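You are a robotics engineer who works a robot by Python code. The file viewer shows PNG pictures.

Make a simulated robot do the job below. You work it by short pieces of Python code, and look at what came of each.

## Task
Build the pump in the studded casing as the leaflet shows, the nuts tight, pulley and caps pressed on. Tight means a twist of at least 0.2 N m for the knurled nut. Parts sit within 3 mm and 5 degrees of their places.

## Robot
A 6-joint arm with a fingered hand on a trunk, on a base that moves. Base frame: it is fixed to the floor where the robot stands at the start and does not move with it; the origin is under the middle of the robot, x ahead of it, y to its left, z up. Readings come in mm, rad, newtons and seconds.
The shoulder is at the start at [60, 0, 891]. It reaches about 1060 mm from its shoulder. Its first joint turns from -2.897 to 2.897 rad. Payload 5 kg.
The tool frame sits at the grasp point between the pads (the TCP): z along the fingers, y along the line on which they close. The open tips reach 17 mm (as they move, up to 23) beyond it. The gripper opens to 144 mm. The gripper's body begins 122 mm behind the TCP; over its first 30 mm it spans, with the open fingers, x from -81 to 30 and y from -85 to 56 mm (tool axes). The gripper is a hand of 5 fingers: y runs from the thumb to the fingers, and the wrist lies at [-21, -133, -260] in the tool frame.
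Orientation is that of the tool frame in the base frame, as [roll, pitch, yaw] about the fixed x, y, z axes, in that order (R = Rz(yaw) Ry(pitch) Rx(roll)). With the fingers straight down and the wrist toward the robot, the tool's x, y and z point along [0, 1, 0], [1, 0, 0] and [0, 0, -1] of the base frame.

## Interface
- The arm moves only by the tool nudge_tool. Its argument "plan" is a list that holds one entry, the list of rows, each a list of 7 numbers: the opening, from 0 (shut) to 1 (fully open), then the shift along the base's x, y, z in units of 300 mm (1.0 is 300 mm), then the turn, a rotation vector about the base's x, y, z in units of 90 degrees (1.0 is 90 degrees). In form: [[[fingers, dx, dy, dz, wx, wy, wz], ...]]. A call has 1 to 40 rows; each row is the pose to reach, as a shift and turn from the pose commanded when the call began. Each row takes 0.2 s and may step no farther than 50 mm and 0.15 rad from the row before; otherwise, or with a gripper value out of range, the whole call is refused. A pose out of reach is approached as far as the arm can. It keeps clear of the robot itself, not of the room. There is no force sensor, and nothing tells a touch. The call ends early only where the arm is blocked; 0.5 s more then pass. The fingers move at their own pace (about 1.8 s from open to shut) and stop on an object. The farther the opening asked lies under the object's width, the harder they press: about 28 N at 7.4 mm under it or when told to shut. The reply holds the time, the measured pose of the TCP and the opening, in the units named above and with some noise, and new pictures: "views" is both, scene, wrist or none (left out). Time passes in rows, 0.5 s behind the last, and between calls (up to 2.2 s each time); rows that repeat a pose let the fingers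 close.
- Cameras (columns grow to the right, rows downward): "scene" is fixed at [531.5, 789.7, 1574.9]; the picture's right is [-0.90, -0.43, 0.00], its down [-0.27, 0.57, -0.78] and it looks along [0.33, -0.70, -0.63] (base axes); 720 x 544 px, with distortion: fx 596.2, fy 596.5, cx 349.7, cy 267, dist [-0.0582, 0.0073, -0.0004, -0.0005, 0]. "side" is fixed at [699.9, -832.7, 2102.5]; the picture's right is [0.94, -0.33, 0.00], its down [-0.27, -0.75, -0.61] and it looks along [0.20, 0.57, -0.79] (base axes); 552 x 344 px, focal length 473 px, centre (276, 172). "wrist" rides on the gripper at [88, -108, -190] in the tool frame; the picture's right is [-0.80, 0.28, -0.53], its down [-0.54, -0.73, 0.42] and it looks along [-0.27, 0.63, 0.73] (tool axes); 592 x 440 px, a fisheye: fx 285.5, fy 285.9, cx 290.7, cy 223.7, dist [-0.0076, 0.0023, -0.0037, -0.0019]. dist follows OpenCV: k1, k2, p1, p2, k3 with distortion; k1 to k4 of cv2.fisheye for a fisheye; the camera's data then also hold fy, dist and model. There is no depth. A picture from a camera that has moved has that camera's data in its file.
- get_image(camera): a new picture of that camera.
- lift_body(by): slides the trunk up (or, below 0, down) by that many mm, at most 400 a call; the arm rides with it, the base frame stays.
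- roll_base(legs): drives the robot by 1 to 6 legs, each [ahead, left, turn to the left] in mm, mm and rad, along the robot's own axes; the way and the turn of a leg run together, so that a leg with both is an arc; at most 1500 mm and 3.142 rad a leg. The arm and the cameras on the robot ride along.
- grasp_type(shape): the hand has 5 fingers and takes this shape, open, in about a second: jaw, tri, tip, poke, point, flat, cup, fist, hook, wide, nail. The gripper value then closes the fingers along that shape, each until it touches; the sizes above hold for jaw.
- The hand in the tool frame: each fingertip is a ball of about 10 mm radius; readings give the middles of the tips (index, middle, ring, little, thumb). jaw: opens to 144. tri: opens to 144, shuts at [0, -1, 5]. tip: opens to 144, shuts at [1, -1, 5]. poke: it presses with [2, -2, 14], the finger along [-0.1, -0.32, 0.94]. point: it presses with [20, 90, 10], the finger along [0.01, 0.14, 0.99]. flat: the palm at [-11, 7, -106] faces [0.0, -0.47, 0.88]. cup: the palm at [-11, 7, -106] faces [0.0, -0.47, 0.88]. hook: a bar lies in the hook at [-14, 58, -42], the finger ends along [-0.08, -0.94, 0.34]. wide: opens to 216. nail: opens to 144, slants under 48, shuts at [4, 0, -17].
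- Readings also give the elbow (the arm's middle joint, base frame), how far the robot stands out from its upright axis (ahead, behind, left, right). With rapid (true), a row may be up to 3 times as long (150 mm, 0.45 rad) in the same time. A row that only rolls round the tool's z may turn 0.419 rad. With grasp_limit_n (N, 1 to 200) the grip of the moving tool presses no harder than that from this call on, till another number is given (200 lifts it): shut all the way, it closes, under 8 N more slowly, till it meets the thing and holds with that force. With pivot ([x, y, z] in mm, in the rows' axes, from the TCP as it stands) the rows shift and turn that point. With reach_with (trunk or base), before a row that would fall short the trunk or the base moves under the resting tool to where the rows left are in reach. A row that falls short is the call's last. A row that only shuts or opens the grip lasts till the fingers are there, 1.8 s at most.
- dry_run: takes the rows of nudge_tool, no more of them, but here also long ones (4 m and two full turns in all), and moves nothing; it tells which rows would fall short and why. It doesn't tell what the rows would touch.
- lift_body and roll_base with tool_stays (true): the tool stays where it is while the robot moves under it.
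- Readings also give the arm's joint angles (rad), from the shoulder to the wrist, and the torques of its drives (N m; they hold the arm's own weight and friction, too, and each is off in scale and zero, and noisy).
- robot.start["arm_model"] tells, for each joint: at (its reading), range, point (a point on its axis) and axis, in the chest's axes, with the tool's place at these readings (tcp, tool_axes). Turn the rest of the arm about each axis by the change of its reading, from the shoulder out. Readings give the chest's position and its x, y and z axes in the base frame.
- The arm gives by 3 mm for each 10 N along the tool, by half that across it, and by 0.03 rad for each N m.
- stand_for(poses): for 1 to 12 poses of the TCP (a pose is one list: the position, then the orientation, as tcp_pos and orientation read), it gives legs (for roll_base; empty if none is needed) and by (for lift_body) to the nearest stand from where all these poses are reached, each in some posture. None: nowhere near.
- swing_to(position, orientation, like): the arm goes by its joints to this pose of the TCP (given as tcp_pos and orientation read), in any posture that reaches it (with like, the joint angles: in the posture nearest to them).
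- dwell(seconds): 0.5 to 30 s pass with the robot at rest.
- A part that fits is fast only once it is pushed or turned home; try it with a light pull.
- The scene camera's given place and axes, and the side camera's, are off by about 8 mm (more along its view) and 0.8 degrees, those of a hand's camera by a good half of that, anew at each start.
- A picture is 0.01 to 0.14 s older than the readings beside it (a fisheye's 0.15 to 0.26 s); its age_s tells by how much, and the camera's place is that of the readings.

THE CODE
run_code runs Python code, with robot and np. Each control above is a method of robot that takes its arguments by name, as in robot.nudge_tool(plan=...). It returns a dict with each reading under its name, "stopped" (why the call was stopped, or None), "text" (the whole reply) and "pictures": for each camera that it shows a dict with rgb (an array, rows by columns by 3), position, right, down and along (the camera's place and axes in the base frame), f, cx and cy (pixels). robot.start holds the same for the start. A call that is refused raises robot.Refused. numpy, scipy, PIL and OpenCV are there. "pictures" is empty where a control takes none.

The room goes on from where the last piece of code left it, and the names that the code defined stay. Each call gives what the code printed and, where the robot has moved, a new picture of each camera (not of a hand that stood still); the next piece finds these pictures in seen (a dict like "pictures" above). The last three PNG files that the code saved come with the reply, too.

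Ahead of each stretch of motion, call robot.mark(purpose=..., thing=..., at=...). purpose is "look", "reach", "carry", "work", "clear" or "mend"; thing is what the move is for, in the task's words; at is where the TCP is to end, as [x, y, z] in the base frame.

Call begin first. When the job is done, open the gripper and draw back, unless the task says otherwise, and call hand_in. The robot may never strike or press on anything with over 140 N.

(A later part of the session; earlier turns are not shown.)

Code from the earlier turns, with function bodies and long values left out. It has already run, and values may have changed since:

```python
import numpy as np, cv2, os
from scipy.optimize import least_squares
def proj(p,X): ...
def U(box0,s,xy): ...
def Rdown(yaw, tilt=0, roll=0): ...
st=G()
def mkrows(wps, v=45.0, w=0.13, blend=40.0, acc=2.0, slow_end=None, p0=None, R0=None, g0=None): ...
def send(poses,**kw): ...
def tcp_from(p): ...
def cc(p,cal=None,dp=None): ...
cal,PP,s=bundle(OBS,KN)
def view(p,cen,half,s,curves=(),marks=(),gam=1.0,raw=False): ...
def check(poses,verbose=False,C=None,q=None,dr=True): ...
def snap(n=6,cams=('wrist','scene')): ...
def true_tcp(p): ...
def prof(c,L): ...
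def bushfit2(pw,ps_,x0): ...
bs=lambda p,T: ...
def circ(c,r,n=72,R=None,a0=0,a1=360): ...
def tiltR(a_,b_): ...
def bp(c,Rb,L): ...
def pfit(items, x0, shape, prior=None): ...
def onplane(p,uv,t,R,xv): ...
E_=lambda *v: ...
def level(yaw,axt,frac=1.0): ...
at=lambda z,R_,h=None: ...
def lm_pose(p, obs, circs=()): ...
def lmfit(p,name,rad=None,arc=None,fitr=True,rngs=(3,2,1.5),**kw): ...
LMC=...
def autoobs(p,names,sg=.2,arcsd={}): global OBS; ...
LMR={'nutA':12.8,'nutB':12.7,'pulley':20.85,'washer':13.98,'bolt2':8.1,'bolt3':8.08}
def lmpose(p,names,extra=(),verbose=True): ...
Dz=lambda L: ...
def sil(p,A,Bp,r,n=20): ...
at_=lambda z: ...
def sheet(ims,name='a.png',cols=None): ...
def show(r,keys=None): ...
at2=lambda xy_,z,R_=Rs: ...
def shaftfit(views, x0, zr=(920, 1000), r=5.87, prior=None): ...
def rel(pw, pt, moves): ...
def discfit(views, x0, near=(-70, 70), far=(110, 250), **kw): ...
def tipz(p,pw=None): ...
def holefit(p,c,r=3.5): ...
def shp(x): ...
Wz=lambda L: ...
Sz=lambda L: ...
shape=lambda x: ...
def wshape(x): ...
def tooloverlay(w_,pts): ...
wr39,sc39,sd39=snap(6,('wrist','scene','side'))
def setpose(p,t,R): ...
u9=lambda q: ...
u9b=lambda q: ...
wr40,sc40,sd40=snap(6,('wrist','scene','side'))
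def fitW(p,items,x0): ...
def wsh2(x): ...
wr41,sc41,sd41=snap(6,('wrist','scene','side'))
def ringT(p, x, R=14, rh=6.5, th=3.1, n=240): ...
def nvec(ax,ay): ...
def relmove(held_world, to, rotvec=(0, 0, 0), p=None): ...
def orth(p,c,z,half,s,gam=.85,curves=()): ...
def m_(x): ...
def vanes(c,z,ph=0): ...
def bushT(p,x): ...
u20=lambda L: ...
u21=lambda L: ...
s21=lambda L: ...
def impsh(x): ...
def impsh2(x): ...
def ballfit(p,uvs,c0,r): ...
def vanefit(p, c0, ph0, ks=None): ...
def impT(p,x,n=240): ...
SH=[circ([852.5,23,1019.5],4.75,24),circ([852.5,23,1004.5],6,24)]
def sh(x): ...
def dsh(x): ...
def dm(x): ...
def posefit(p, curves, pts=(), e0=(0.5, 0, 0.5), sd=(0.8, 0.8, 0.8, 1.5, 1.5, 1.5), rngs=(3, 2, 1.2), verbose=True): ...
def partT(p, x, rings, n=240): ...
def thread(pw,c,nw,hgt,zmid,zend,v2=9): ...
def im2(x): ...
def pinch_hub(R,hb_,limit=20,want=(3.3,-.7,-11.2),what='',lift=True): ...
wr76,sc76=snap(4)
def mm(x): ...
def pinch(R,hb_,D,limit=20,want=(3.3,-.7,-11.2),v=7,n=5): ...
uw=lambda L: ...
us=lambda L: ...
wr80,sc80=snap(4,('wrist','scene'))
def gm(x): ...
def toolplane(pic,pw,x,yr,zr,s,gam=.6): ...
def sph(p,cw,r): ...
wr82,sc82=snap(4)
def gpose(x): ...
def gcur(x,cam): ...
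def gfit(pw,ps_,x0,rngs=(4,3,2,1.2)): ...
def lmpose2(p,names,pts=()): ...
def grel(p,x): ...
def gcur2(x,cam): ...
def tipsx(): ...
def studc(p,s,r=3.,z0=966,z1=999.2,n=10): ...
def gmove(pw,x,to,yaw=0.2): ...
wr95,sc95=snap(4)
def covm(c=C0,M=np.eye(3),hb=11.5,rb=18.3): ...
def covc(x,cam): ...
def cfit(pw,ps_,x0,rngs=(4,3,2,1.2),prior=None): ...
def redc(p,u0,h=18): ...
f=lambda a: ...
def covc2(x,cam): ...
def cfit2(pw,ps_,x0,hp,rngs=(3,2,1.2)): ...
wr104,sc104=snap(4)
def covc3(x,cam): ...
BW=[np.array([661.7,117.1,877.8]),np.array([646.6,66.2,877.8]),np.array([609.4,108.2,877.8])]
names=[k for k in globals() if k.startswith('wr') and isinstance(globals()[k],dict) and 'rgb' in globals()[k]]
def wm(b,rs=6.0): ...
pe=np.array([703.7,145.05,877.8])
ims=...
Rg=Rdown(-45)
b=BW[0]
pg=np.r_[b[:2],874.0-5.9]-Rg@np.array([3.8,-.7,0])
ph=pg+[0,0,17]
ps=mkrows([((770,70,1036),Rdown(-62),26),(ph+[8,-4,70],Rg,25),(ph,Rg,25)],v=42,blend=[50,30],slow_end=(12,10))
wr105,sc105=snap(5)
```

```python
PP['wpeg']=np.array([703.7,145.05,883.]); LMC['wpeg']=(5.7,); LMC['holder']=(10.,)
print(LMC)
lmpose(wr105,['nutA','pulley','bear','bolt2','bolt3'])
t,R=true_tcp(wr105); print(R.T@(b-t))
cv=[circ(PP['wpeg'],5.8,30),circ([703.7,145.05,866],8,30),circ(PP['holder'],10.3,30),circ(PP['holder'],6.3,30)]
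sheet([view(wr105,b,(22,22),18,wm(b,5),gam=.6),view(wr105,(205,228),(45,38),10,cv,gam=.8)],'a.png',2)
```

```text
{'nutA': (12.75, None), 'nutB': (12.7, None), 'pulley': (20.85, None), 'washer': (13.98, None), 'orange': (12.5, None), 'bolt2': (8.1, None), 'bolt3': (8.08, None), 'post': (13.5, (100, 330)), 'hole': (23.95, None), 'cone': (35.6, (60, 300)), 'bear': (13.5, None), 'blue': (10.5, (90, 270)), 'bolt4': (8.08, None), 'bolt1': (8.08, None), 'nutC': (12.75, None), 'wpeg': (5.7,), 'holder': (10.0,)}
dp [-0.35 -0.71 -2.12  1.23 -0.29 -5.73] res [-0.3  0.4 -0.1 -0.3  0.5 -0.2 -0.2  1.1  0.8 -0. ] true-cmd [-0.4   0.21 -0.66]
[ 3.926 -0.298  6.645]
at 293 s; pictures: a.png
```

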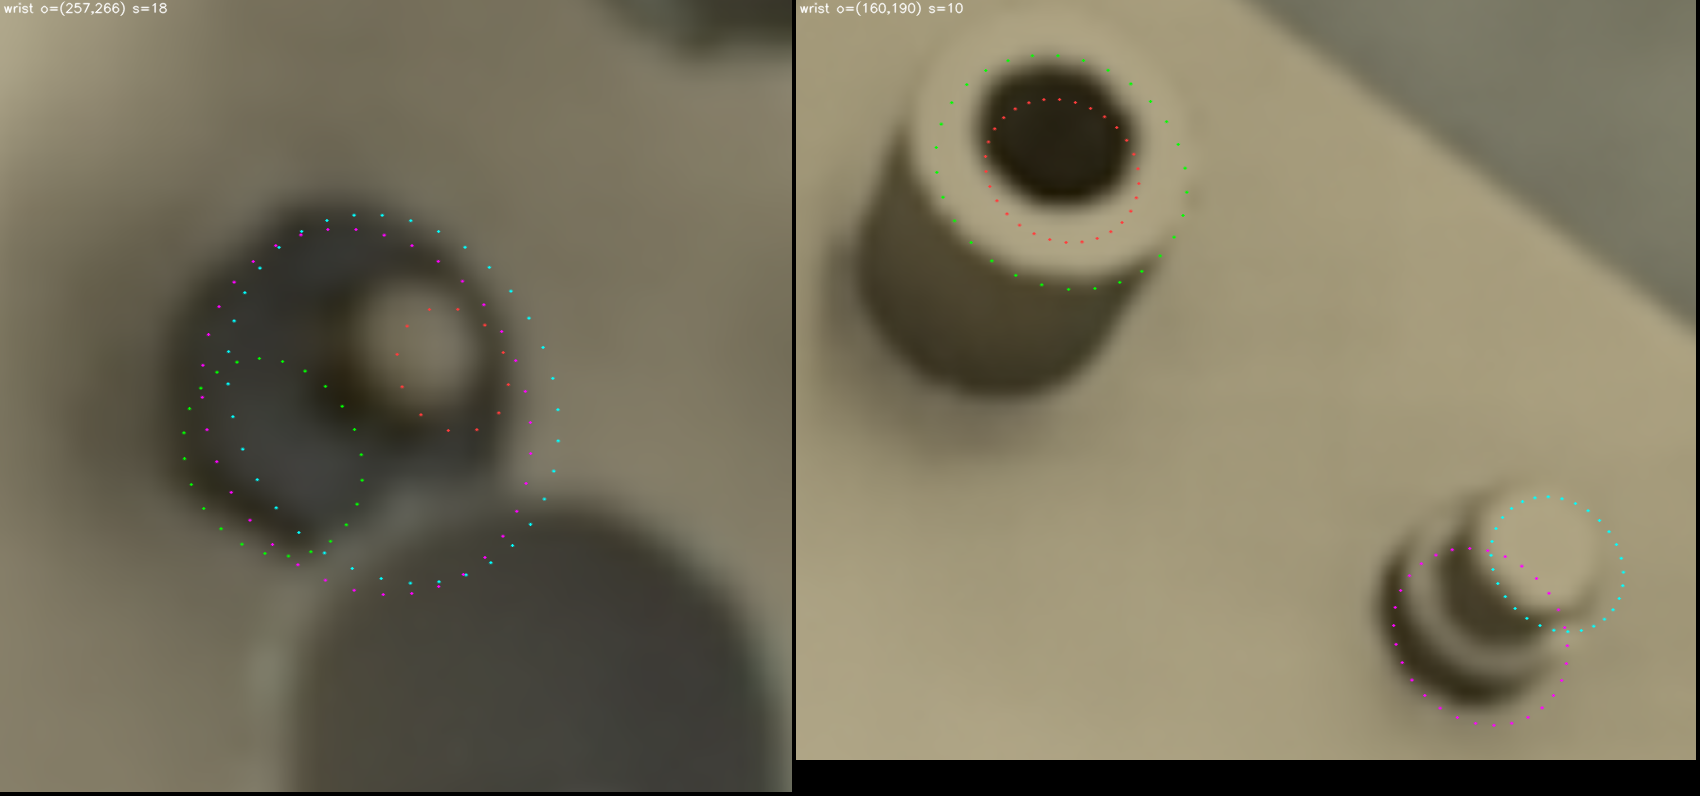

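```python
def posepts(p,pts,e0=(.4,0,.6),sd=(.8,.8,.8,2.5,2.5,2.5)):
    # pts: (X,uv,sigma)
    p.pop('dp',None); t0,R0=tcp_from(p); x0=np.r_[(p['cmd'][0]+e0-t0)*.6,0,0,0]
    def f(x):
        q=cc(p,dp=x); return np.r_[np.ravel([(proj(q,X)[0]-uv)/s for X,uv,s in pts]),(x-x0)/np.array(sd)]
    s=least_squares(f,x0,loss='soft_l1'); p['dp']=s.x; t,R=true_tcp(p)
    print('dp',s.x.round(2),'res',(s.fun[:-6].reshape(-1,2)*np.array([s_ for _,_,s_ in pts])[:,None]).round(1).tolist(),'true-cmd',(t-p['cmd'][0]).round(2)); return t,R
def lmobs(p,names,s=.5):
    return [(PP[n],lmfit(p,n,rad=LMR.get(n))[0],s) for n in names]
far=lmobs(wr105,['nutA','pulley','bear','bolt2','bolt3'])
t,R=posepts(wr105,far+[(PP['wpeg'],U((160,190),10,(739,550)),.3),(np.r_[b[:2],883],U((257,266),18,(415,345)),.3)])
print(R.T@(b-t))
tp=tipsx()
sheet([view(wr105,b,(22,22),18,wm(b,5),gam=.6),view(sc105,b+[0,0,15],(26,24),17,[sph(sc105,t+R@tp[0],9.3),sph(sc105,t+R@tp[2],10)]+wm(b,5),gam=.8)],'a.png',2)
```

```text
dp [-1.95 -1.39 -0.82  2.23 -0.32 -1.57] res [[0.0, 0.2], [-0.1, -0.1], [1.8, -0.8], [-1.1, 0.7], [-2.5, -0.4], [0.4, 0.1], [-0.0, 0.2]] true-cmd [-1.99 -0.46  0.64]
[5.53  0.37  7.942]
at 293 s; pictures: scene, wrist, side, a.png
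```

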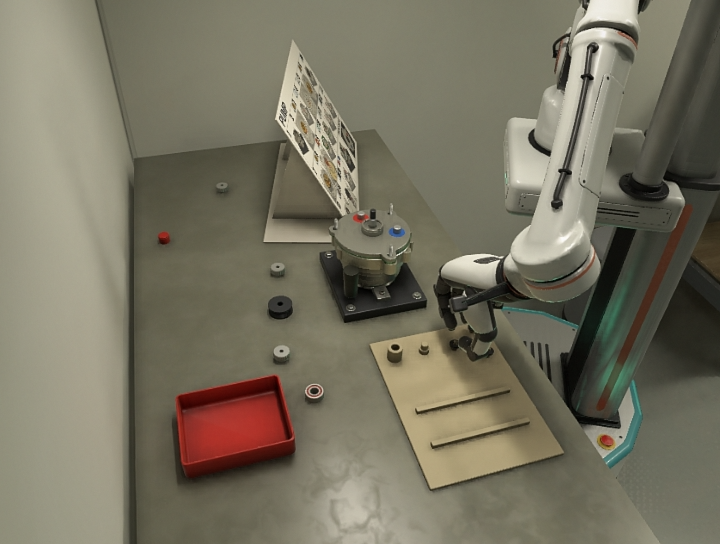

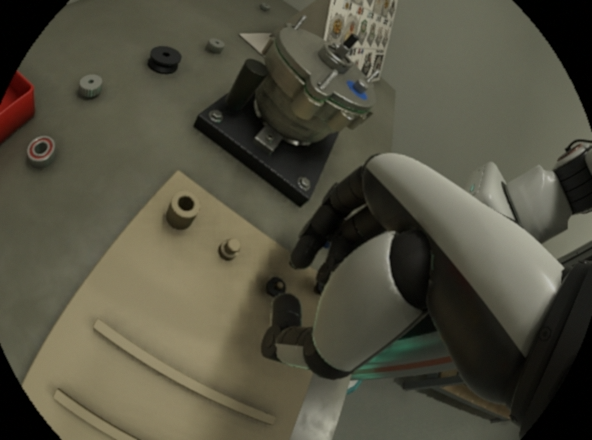

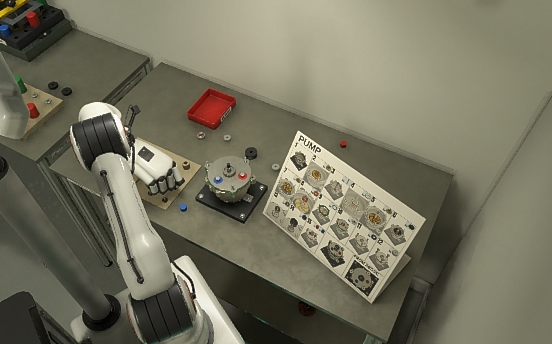

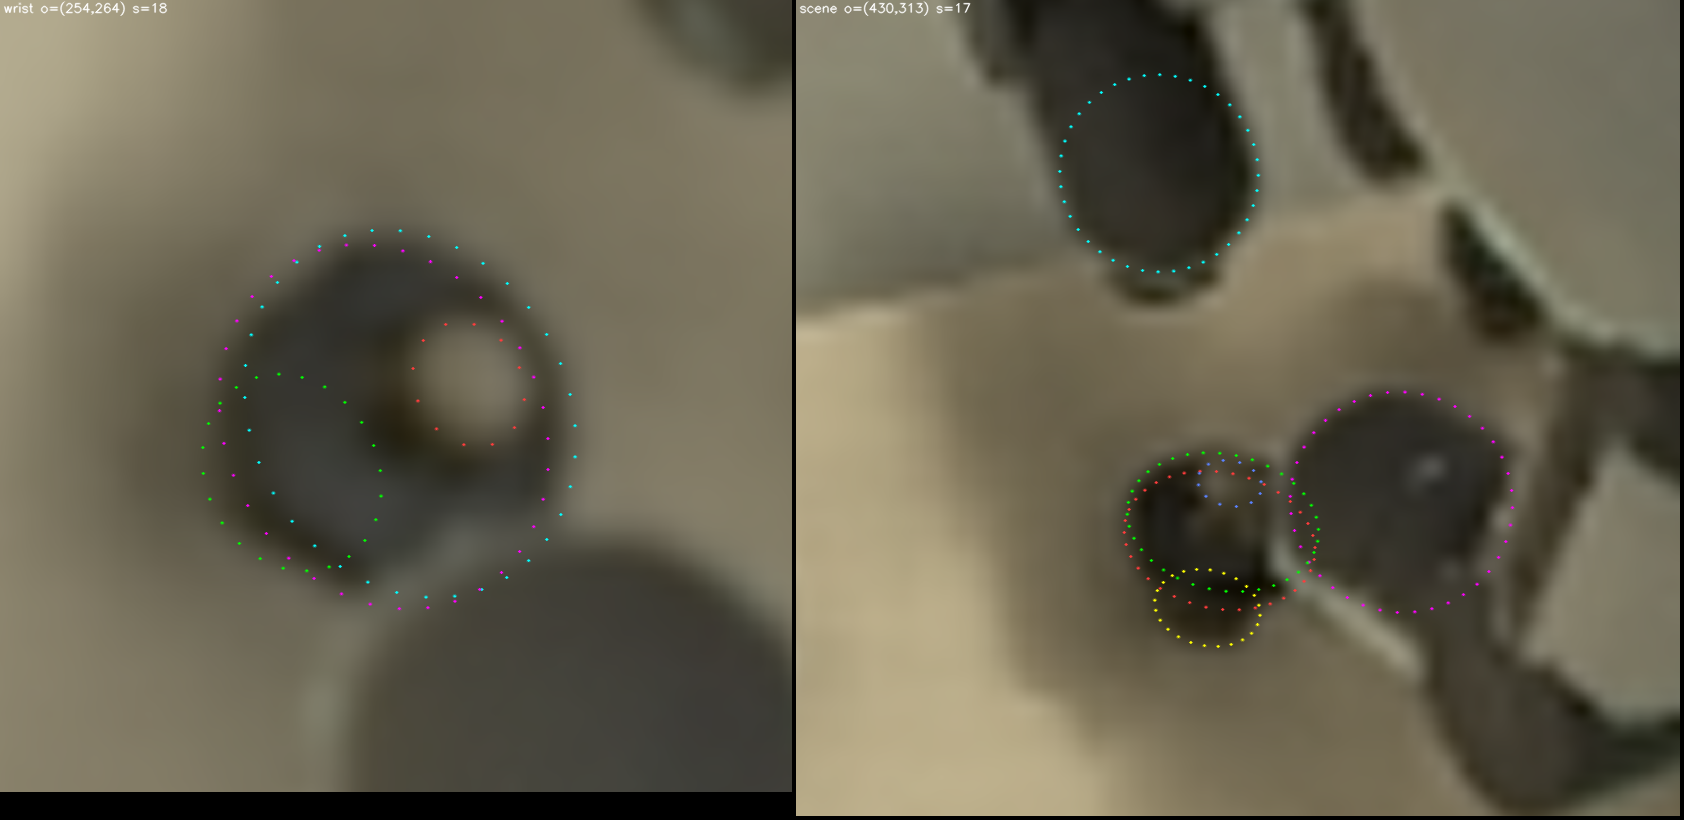

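```python
hb=R.T@(b-t)
pg=st.p+R@(hb-np.array([3.9,-.5,-9.7])); Rr=st.R.copy()
ps=mkrows([(pg,Rr,23)],v=6,acc=1.2)+[(pg,Rr,17)]+[(pg,Rr,0)]*6
r=send(ps,grasp_limit_n=7)
tp=tipsx(); dd=np.linalg.norm(tp[0]-tp[2]); print(tp,dd)
wr106,sc106=snap(4)
sheet([view(wr106,(290,282),(30,30),13,gam=.6),view(sc106,b+[0,0,5],(22,20),19,gam=.7)],'a.png',2)
```

```text
t 296.8 tcp [660.9, 115.0, 867.8] yaw -45.2 gap 10.5 q [-1.39  0.85  1.49 -0.89  1.61  2.17] tq [ -0.2 -20.9 -13.8  -1.    0.6  -0. ] chest 1181.7 tips [4.8, 14.6, -15.8] [-12.4, -5.2, -81.8] [3.2, -17.6, -17.3]
  rows 12 err [-0.4  0.5  0.3] [ 0.    -0.003 -0.003]
[[  4.4  15.  -16.5]
 [-12.6  -4.8 -82.5]
 [  3.7 -16.8 -18.5]] 31.870519292913947
  cam-tcp err [-1.82  0.89  1.47] [-0.    -0.002 -0.002]
at 297 s; pictures: scene, wrist, side, a.png
```

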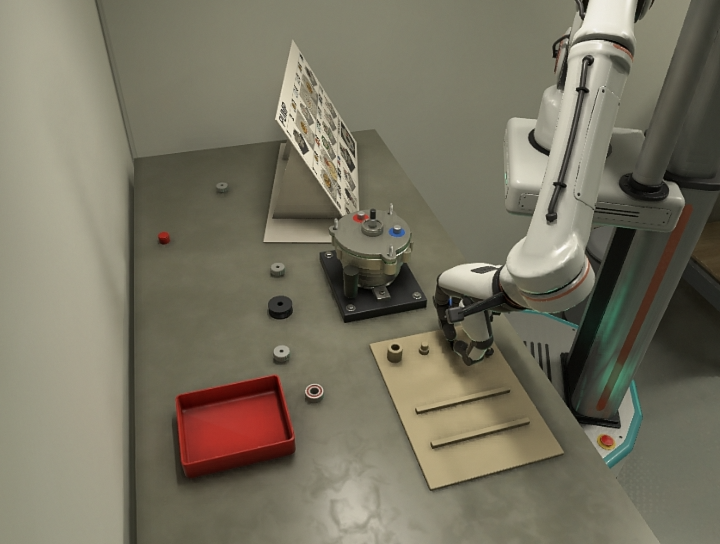

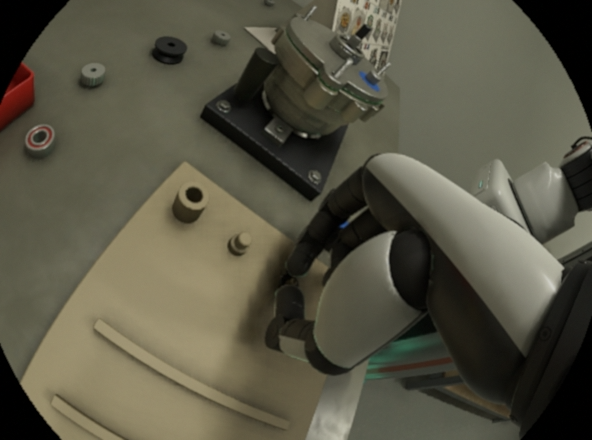

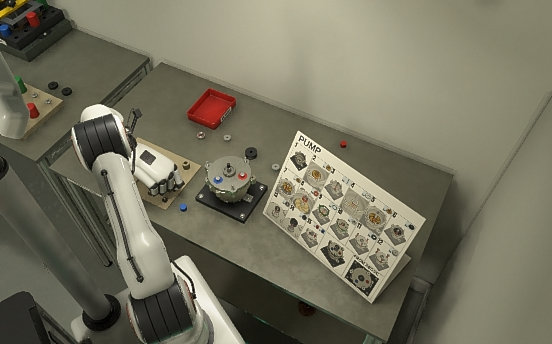

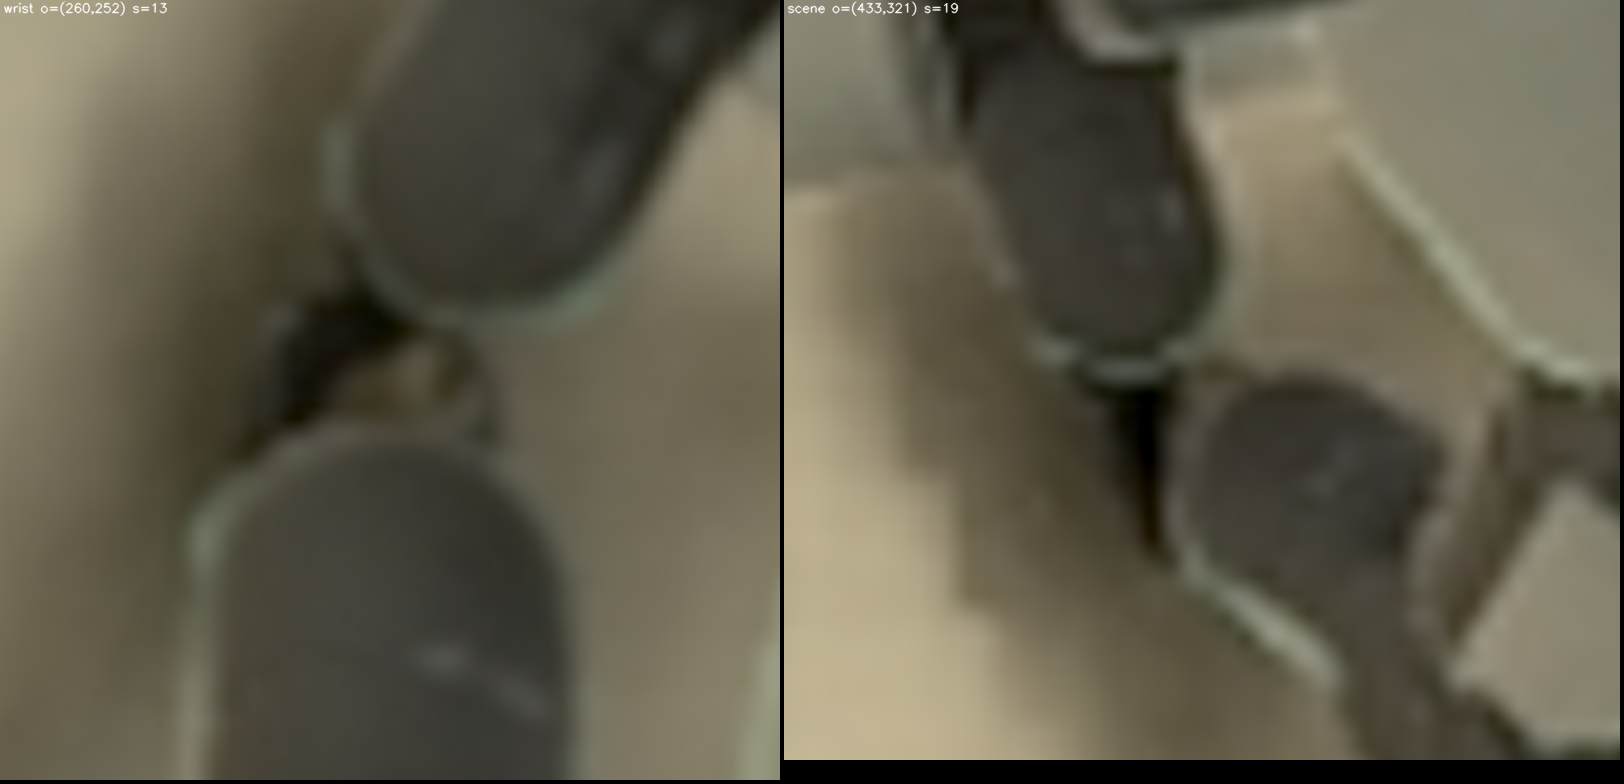

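```python
robot.mark(purpose="carry",thing="black washer",at=[799.3,71.5,983])
r=send(mkrows([(pg+[0,0,14],Rr,0)],v=2.6,acc=1.2))
tp=tipsx(); dd=np.linalg.norm(tp[0]-tp[2]); print(tp,dd)
wr107,sc107=snap(4)
sheet([view(wr107,(290,282),(30,30),13,gam=.6),view(sc107,b+[0,0,10],(22,20),19,gam=.7)],'a.png',2)
```

```text
t 298.4 tcp [661.9, 114.8, 880.9] yaw -45.2 gap 10.5 q [-1.39  0.82  1.49 -0.9   1.63  2.15] tq [  0.  -21.  -14.4  -1.    0.8  -0.1] chest 1181.7 tips [4.8, 14.6, -15.8] [-11.9, -2.7, -82.8] [3.2, -17.6, -17.3]
  rows 7 err [ 0.6  0.3 -0.6] [ 0.002 -0.001 -0.003]
[[  4.4  15.  -16.5]
 [-11.8  -2.7 -83.5]
 [  3.7 -16.8 -18.5]] 31.870519292913947
  cam-tcp err [0.09 1.43 0.37] [ 0.002 -0.002 -0.   ]
at 298 s; pictures: scene, wrist, side, a.png
```

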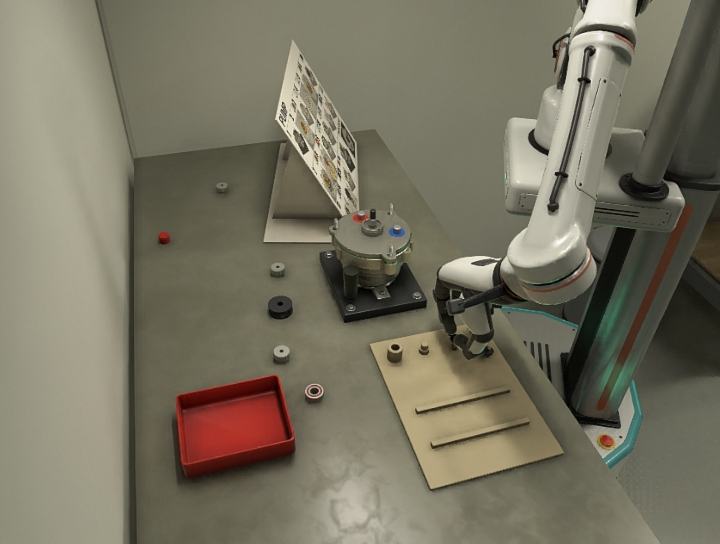

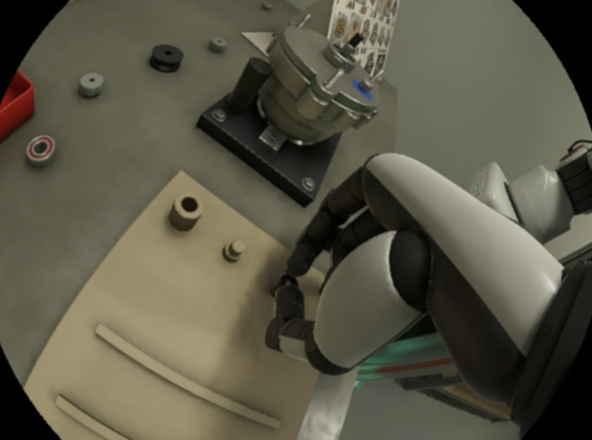

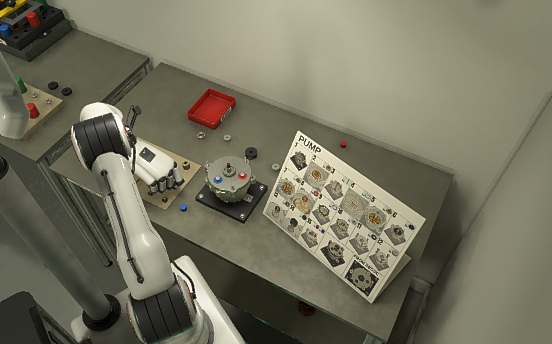

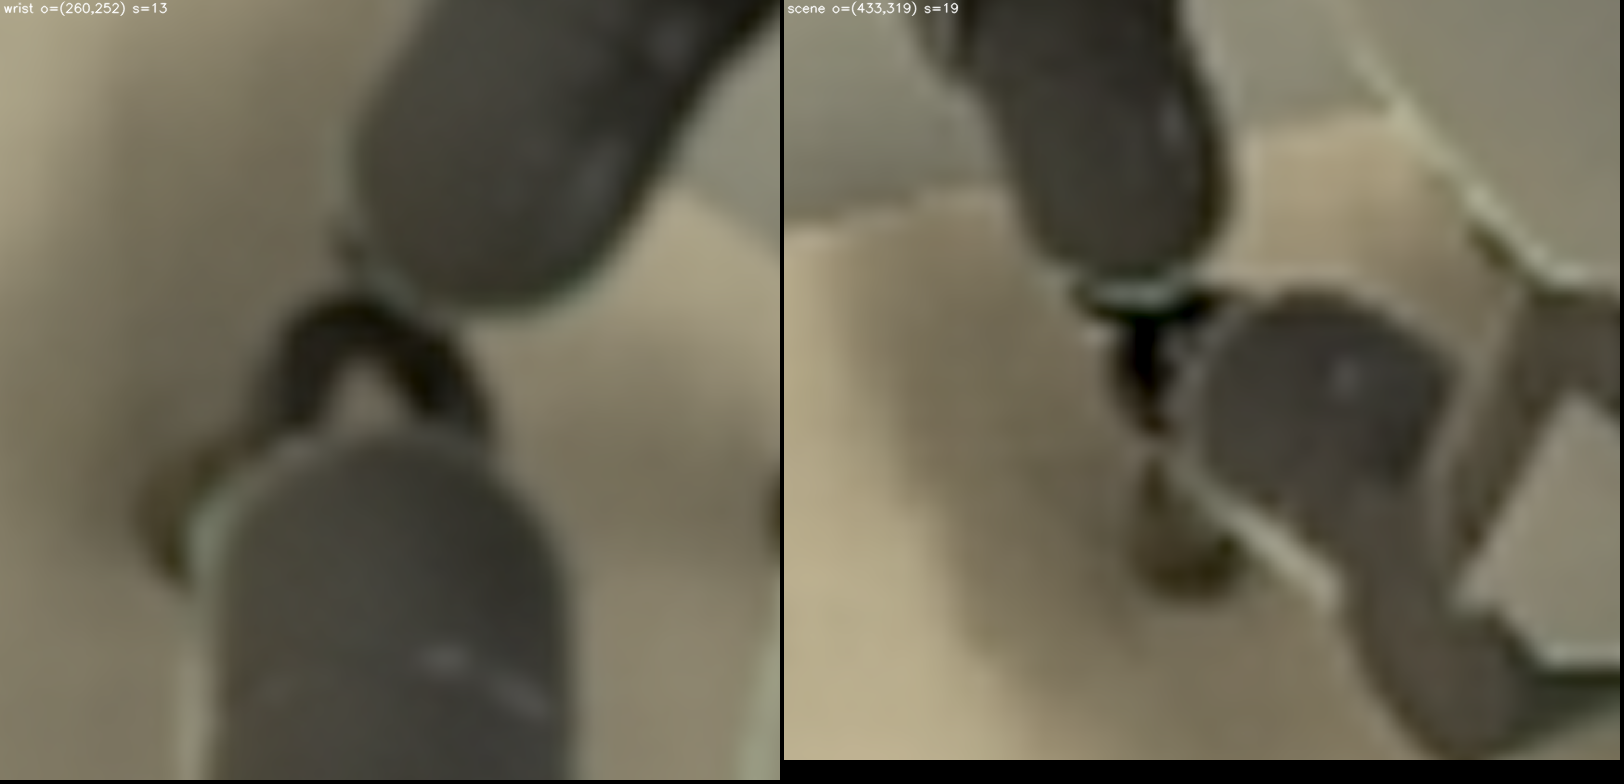

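```python
def washT(p,x): return partT(p,np.r_[x[:3],x[3:5] if len(x)>3 else [0,0]],[(0,8.8),(0,3.8),(2.9,8.8),(2.9,3.8)])
uw=lambda L:[U((260,252),13,q) for q in L]
it=[(wr107,0,uw([(490,425),(465,355),(410,315),(345,293)])),(wr107,2,uw([(250,400),(270,340),(245,440)])),(wr107,3,uw([(400,405),(375,360)])),(wr107,1,uw([(328,400),(345,360)]))]
hW=pfit(it,np.array([3.9,-.5,-9.3]),lambda x:washT(wr107,x),prior=np.array([3,3,.5]))
ST={1:np.array([845.8,-39.1,999.2]),2:np.array([799.3,71.5,999.2]),3:np.array([910.8,46.1,999.2])}
Rh=Rdown(-75)
ph=ST[2]+[0,0,6.5]-Rh@hW-[-.8,-.2,.3]
ps=mkrows([(st.p+[8,-3,95],Rdown(-52),0),(ph+[-6,2,22],Rh,0),(ph,Rh,0)],v=30,blend=[50,12],acc=2.5,slow_end=(10,6))
check(ps); print(np.array([p for p,_,_ in ps]).round(0).tolist())
r=send(ps+[ps[-1]])
tp=tipsx(); dd=np.linalg.norm(tp[0]-tp[2]); print(tp,dd)
wr108,sc108=snap(5)
sheet([view(wr108,(280,285),(36,36),11,washT(wr108,hW)+studc(wr108,ST[2],z0=978)+[circ(ST[2],3,14)],gam=.6),view(sc108,ST[2],(22,20),19,washT(wr108,hW)+studc(sc108,ST[2],z0=978),gam=.7)],'a.png',2)
```

```text
pfit [ 2.88 -1.14 -8.97] res [-0.8 -0.5 -1.  -0.2 -0.9 -0.5 -0.5  0.2  1.8  0.4  1.1 -0.1 -0.1  0.2]
n 14 min clear [307 158 268] max dq 0.07 min|q6| 1.64 q end [-1.08  0.68  0.    1.42 -0.94  1.98  2.07]
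every row is in reach
[[662.0, 114.0, 887.0], [663.0, 114.0, 904.0], [666.0, 113.0, 931.0], [673.0, 110.0, 958.0], [690.0, 105.0, 979.0], [714.0, 97.0, 992.0], [740.0, 89.0, 1001.0], [765.0, 81.0, 1009.0], [782.0, 75.0, 1015.0], [792.0, 72.0, 1013.0], [795.0, 71.0, 1006.0], [796.0, 70.0, 1001.0], [797.0, 70.0, 998.0], [798.0, 70.0, 996.0]]
t 301.5 tcp [798.0, 70.7, 996.3] yaw -75.1 gap 10.1 q [-1.08  0.68  1.41 -0.95  2.    2.06] tq [ -0.5 -20.3 -15.5  -0.9   0.5   0. ] chest 1180.7 tips [4.8, 14.6, -15.8] [-11.9, -2.7, -82.8] [3.2, -17.6, -17.3]
  rows 15 err [ 0.4  0.8 -0.1] [-0.004 -0.001 -0.002]
[[  4.5  15.6 -16.6]
 [-12.1  -3.4 -83.6]
 [  2.9 -17.  -18.6]] 32.700458712378946
  cam-tcp err [1.11 0.61 0.63] [-0.003  0.001  0.001]
at 302 s; pictures: scene, wrist, side, a.png
```

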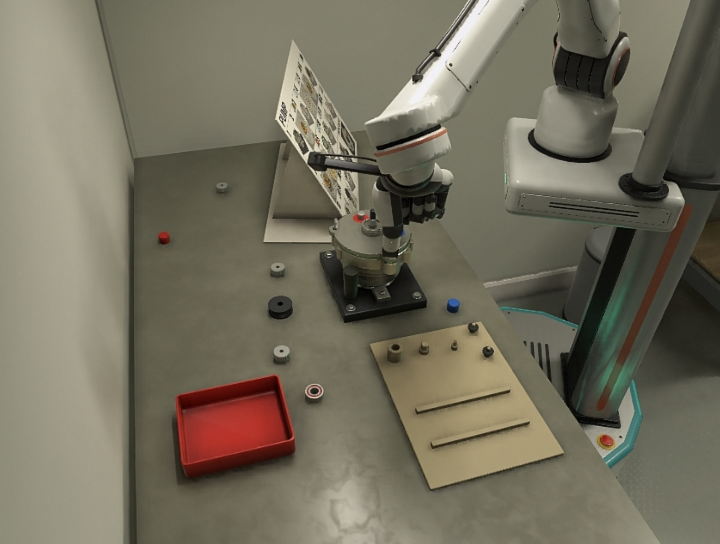

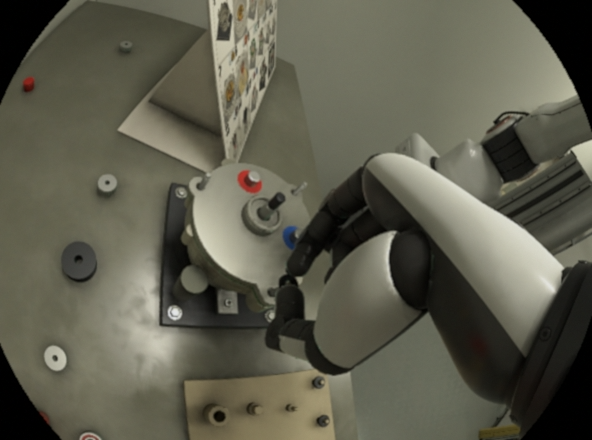

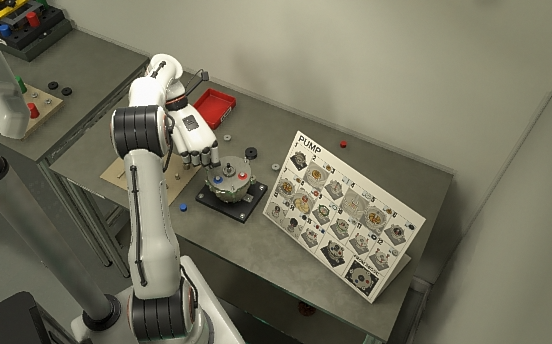

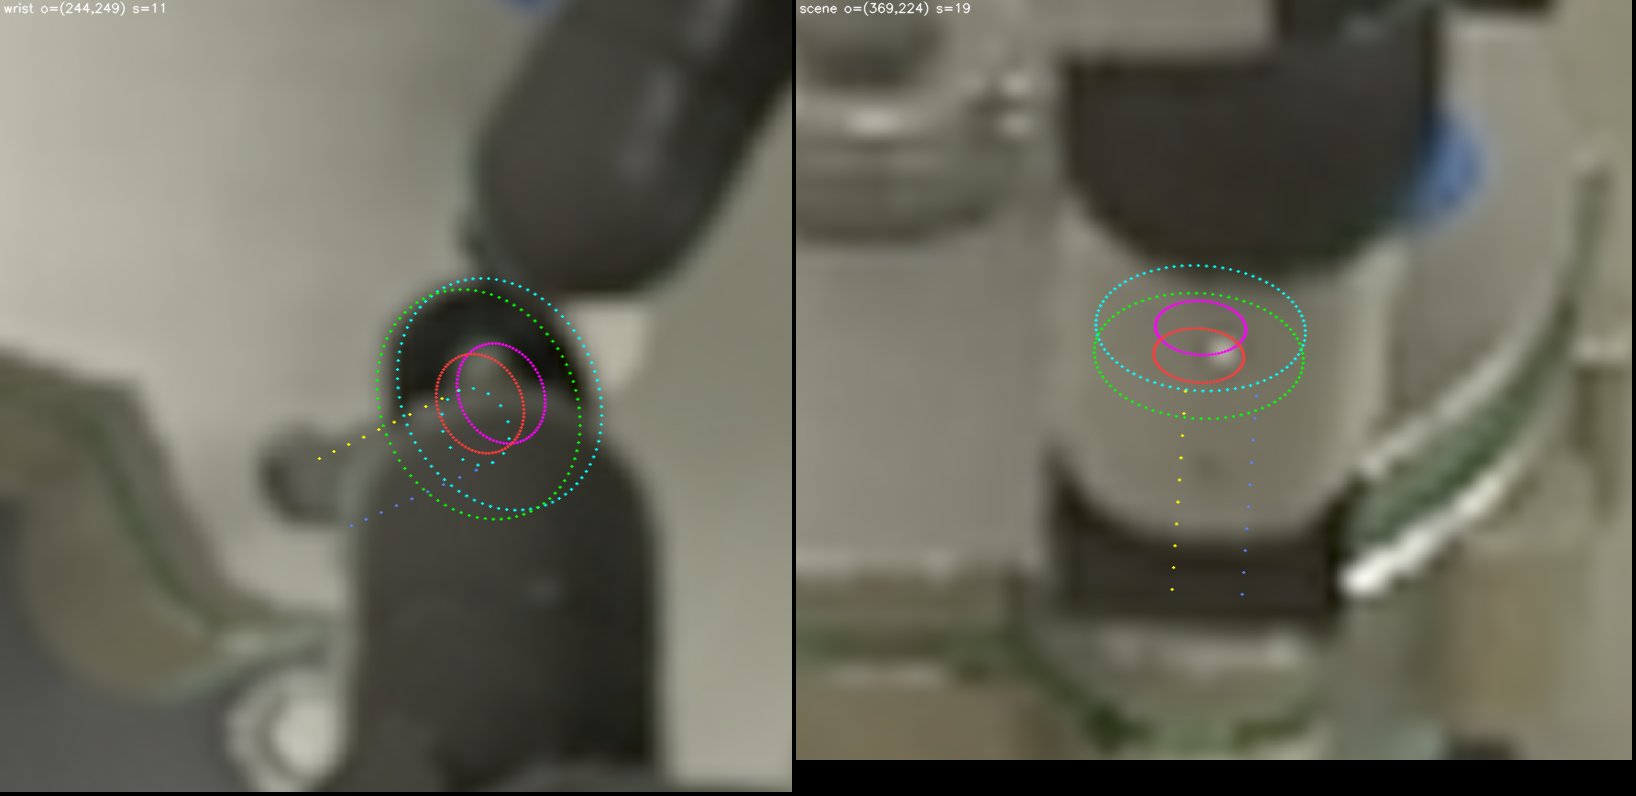

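```python
lmpose(wr108,['nutA','nutB','pulley','bolt3','nutC'])
cv=[np.vstack([circ(ST[k],3,14) for k in ST]),np.vstack(sum([studc(wr108,ST[k],z0=978.4) for k in ST],[])),np.vstack(SH),np.vstack([circ(np.r_[ST[k][:2],978.4],4,16) for k in ST])]
sheet([view(wr108,(250,200),(65,35),13,cv,gam=.8),view(wr108,(284,285),(22,18),25,washT(wr108,hW)+[cv[3]],gam=.5)],'a.png',1)
```

```text
dp [-1.5  -0.69  0.33 -3.02 -1.98  0.09] res [ 0.2  0.  -0.   0.4 -0.2 -1.5  0.1  0.   0.1 -0.2] true-cmd [-0.39 -0.08  0.96]
at 302 s; pictures: a.png
```

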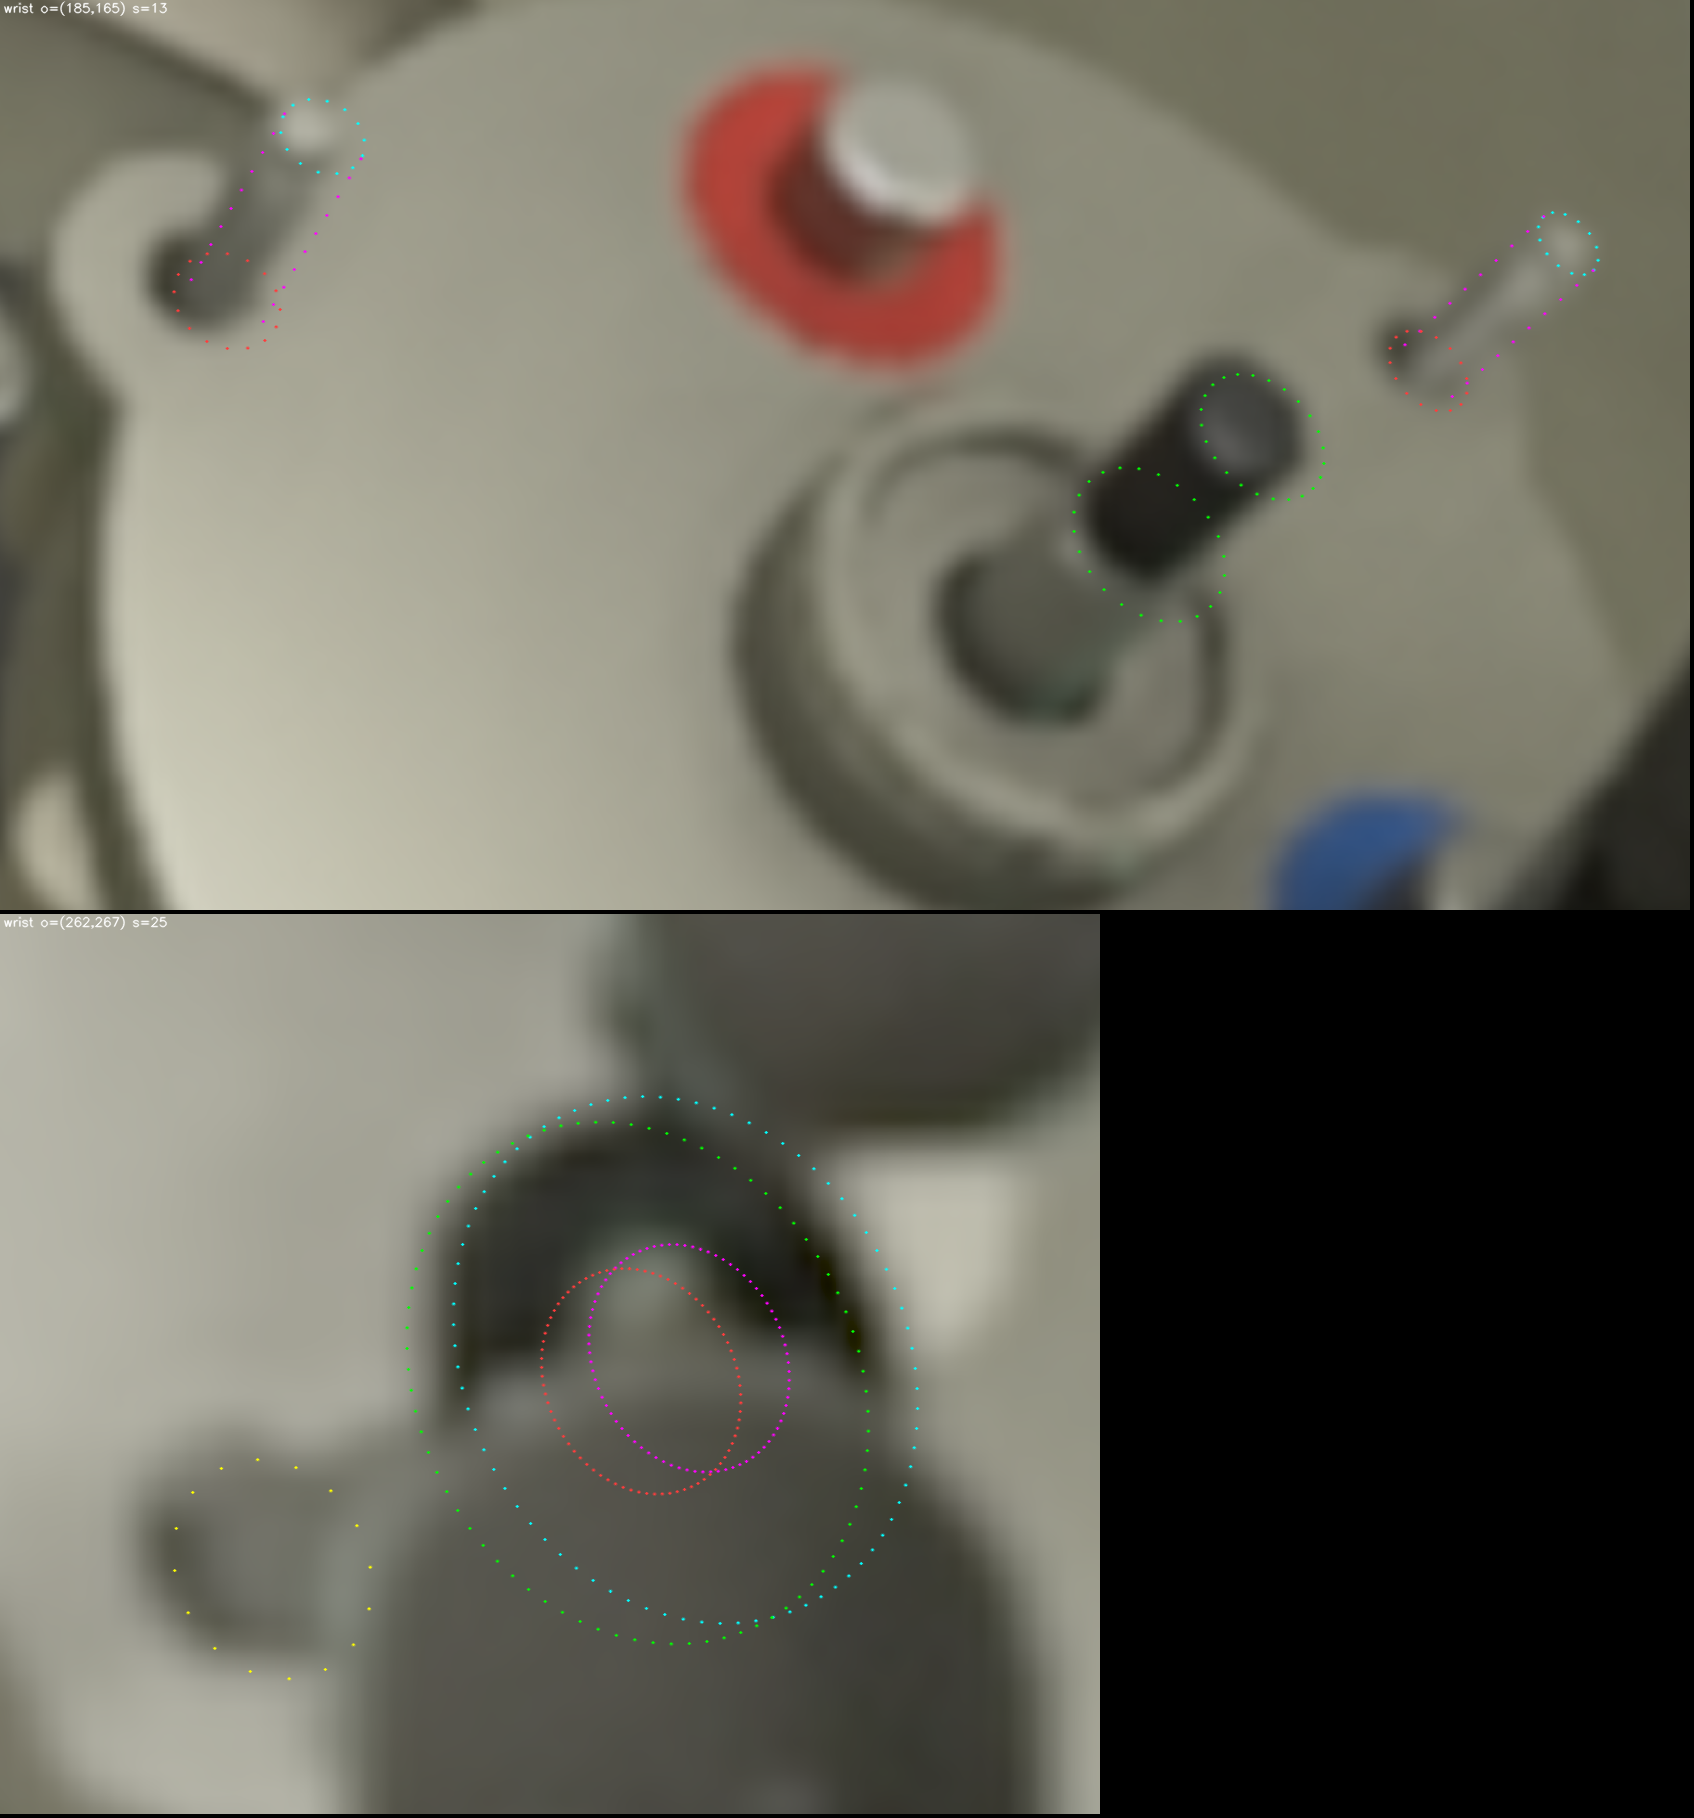

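```python
Uc=lambda q:U((185,165),13,q)
near=[(ST[3],Uc((308,127)),.3),(ST[1],Uc((1566,245)),.3),(np.array([852.8,23,1019.5]),Uc((1246,418)),.4),(np.array([911.4,46.0,978.4]),Uc((201,280)),.5),(np.array([799.9,71.5,978.4]),U((262,267),25,(245,1550-914)),.4)]
t,R=posepts(wr108,lmobs(wr108,['nutA','nutB','pulley','bolt3','nutC'])+near)
hW1=np.array([3.4,-1.0,-9.0]); sT=R.T@(ST[2]-t); print(sT)
d=R@np.r_[(sT-hW1)[:2],0]; print(d)
pA=st.p+d+[0,0,-1]; Rr=st.R.copy(); pB=pA.copy(); pB[2]=st.p[2]-(sT[2]+9.0)-5   # washer top 5 below the stud top
r=send(mkrows([(pA,Rr,0),(pB,Rr,0)],v=2.2,blend=.5,acc=1))
tp=tipsx(); dd=np.linalg.norm(tp[0]-tp[2]); print(tp,dd)
wr109,sc109=snap(4)
sheet([view(wr109,(280,285),(36,36),11,gam=.6),view(sc109,ST[2],(22,20),19,gam=.7)],'a.png',2)
```

```text
dp [-2.31 -1.17 -0.12  0.21 -4.68  0.13] res [[-0.0, -0.3], [-0.3, 0.3], [-0.2, -0.1], [-0.3, -0.2], [-0.1, -0.2], [0.2, 0.1], [-0.2, -0.8], [0.3, 0.5], [0.9, 0.6], [0.0, -0.1]] true-cmd [-1.2  -0.56  0.51]
[ 3.368 -1.369 -2.249]
[-0.127  0.348 -0.001]
t 303.4 tcp [797.2, 69.9, 984.7] yaw -75.3 gap 10.1 q [-1.08  0.7   1.42 -0.93  1.97  2.09] tq [  0.6 -20.6 -16.7  -1.1   0.1   0.1] chest 1180.7 tips [3.5, 13.5, -16.4] [-11.9, -2.7, -82.8] [2.6, -17.2, -17.1]
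  rows 7 err [-0.3 -0.3  0. ] [-0.002  0.001 -0.005]
[[  4.1  13.7 -16.3]
 [-12.1  -3.  -83.3]
 [  1.9 -16.9 -17.3]] 30.69527650958694
  cam-tcp err [ 1.28 -0.72  0.83] [-0.003 -0.001  0.001]
at 303 s; pictures: scene, wrist, side, a.png
```

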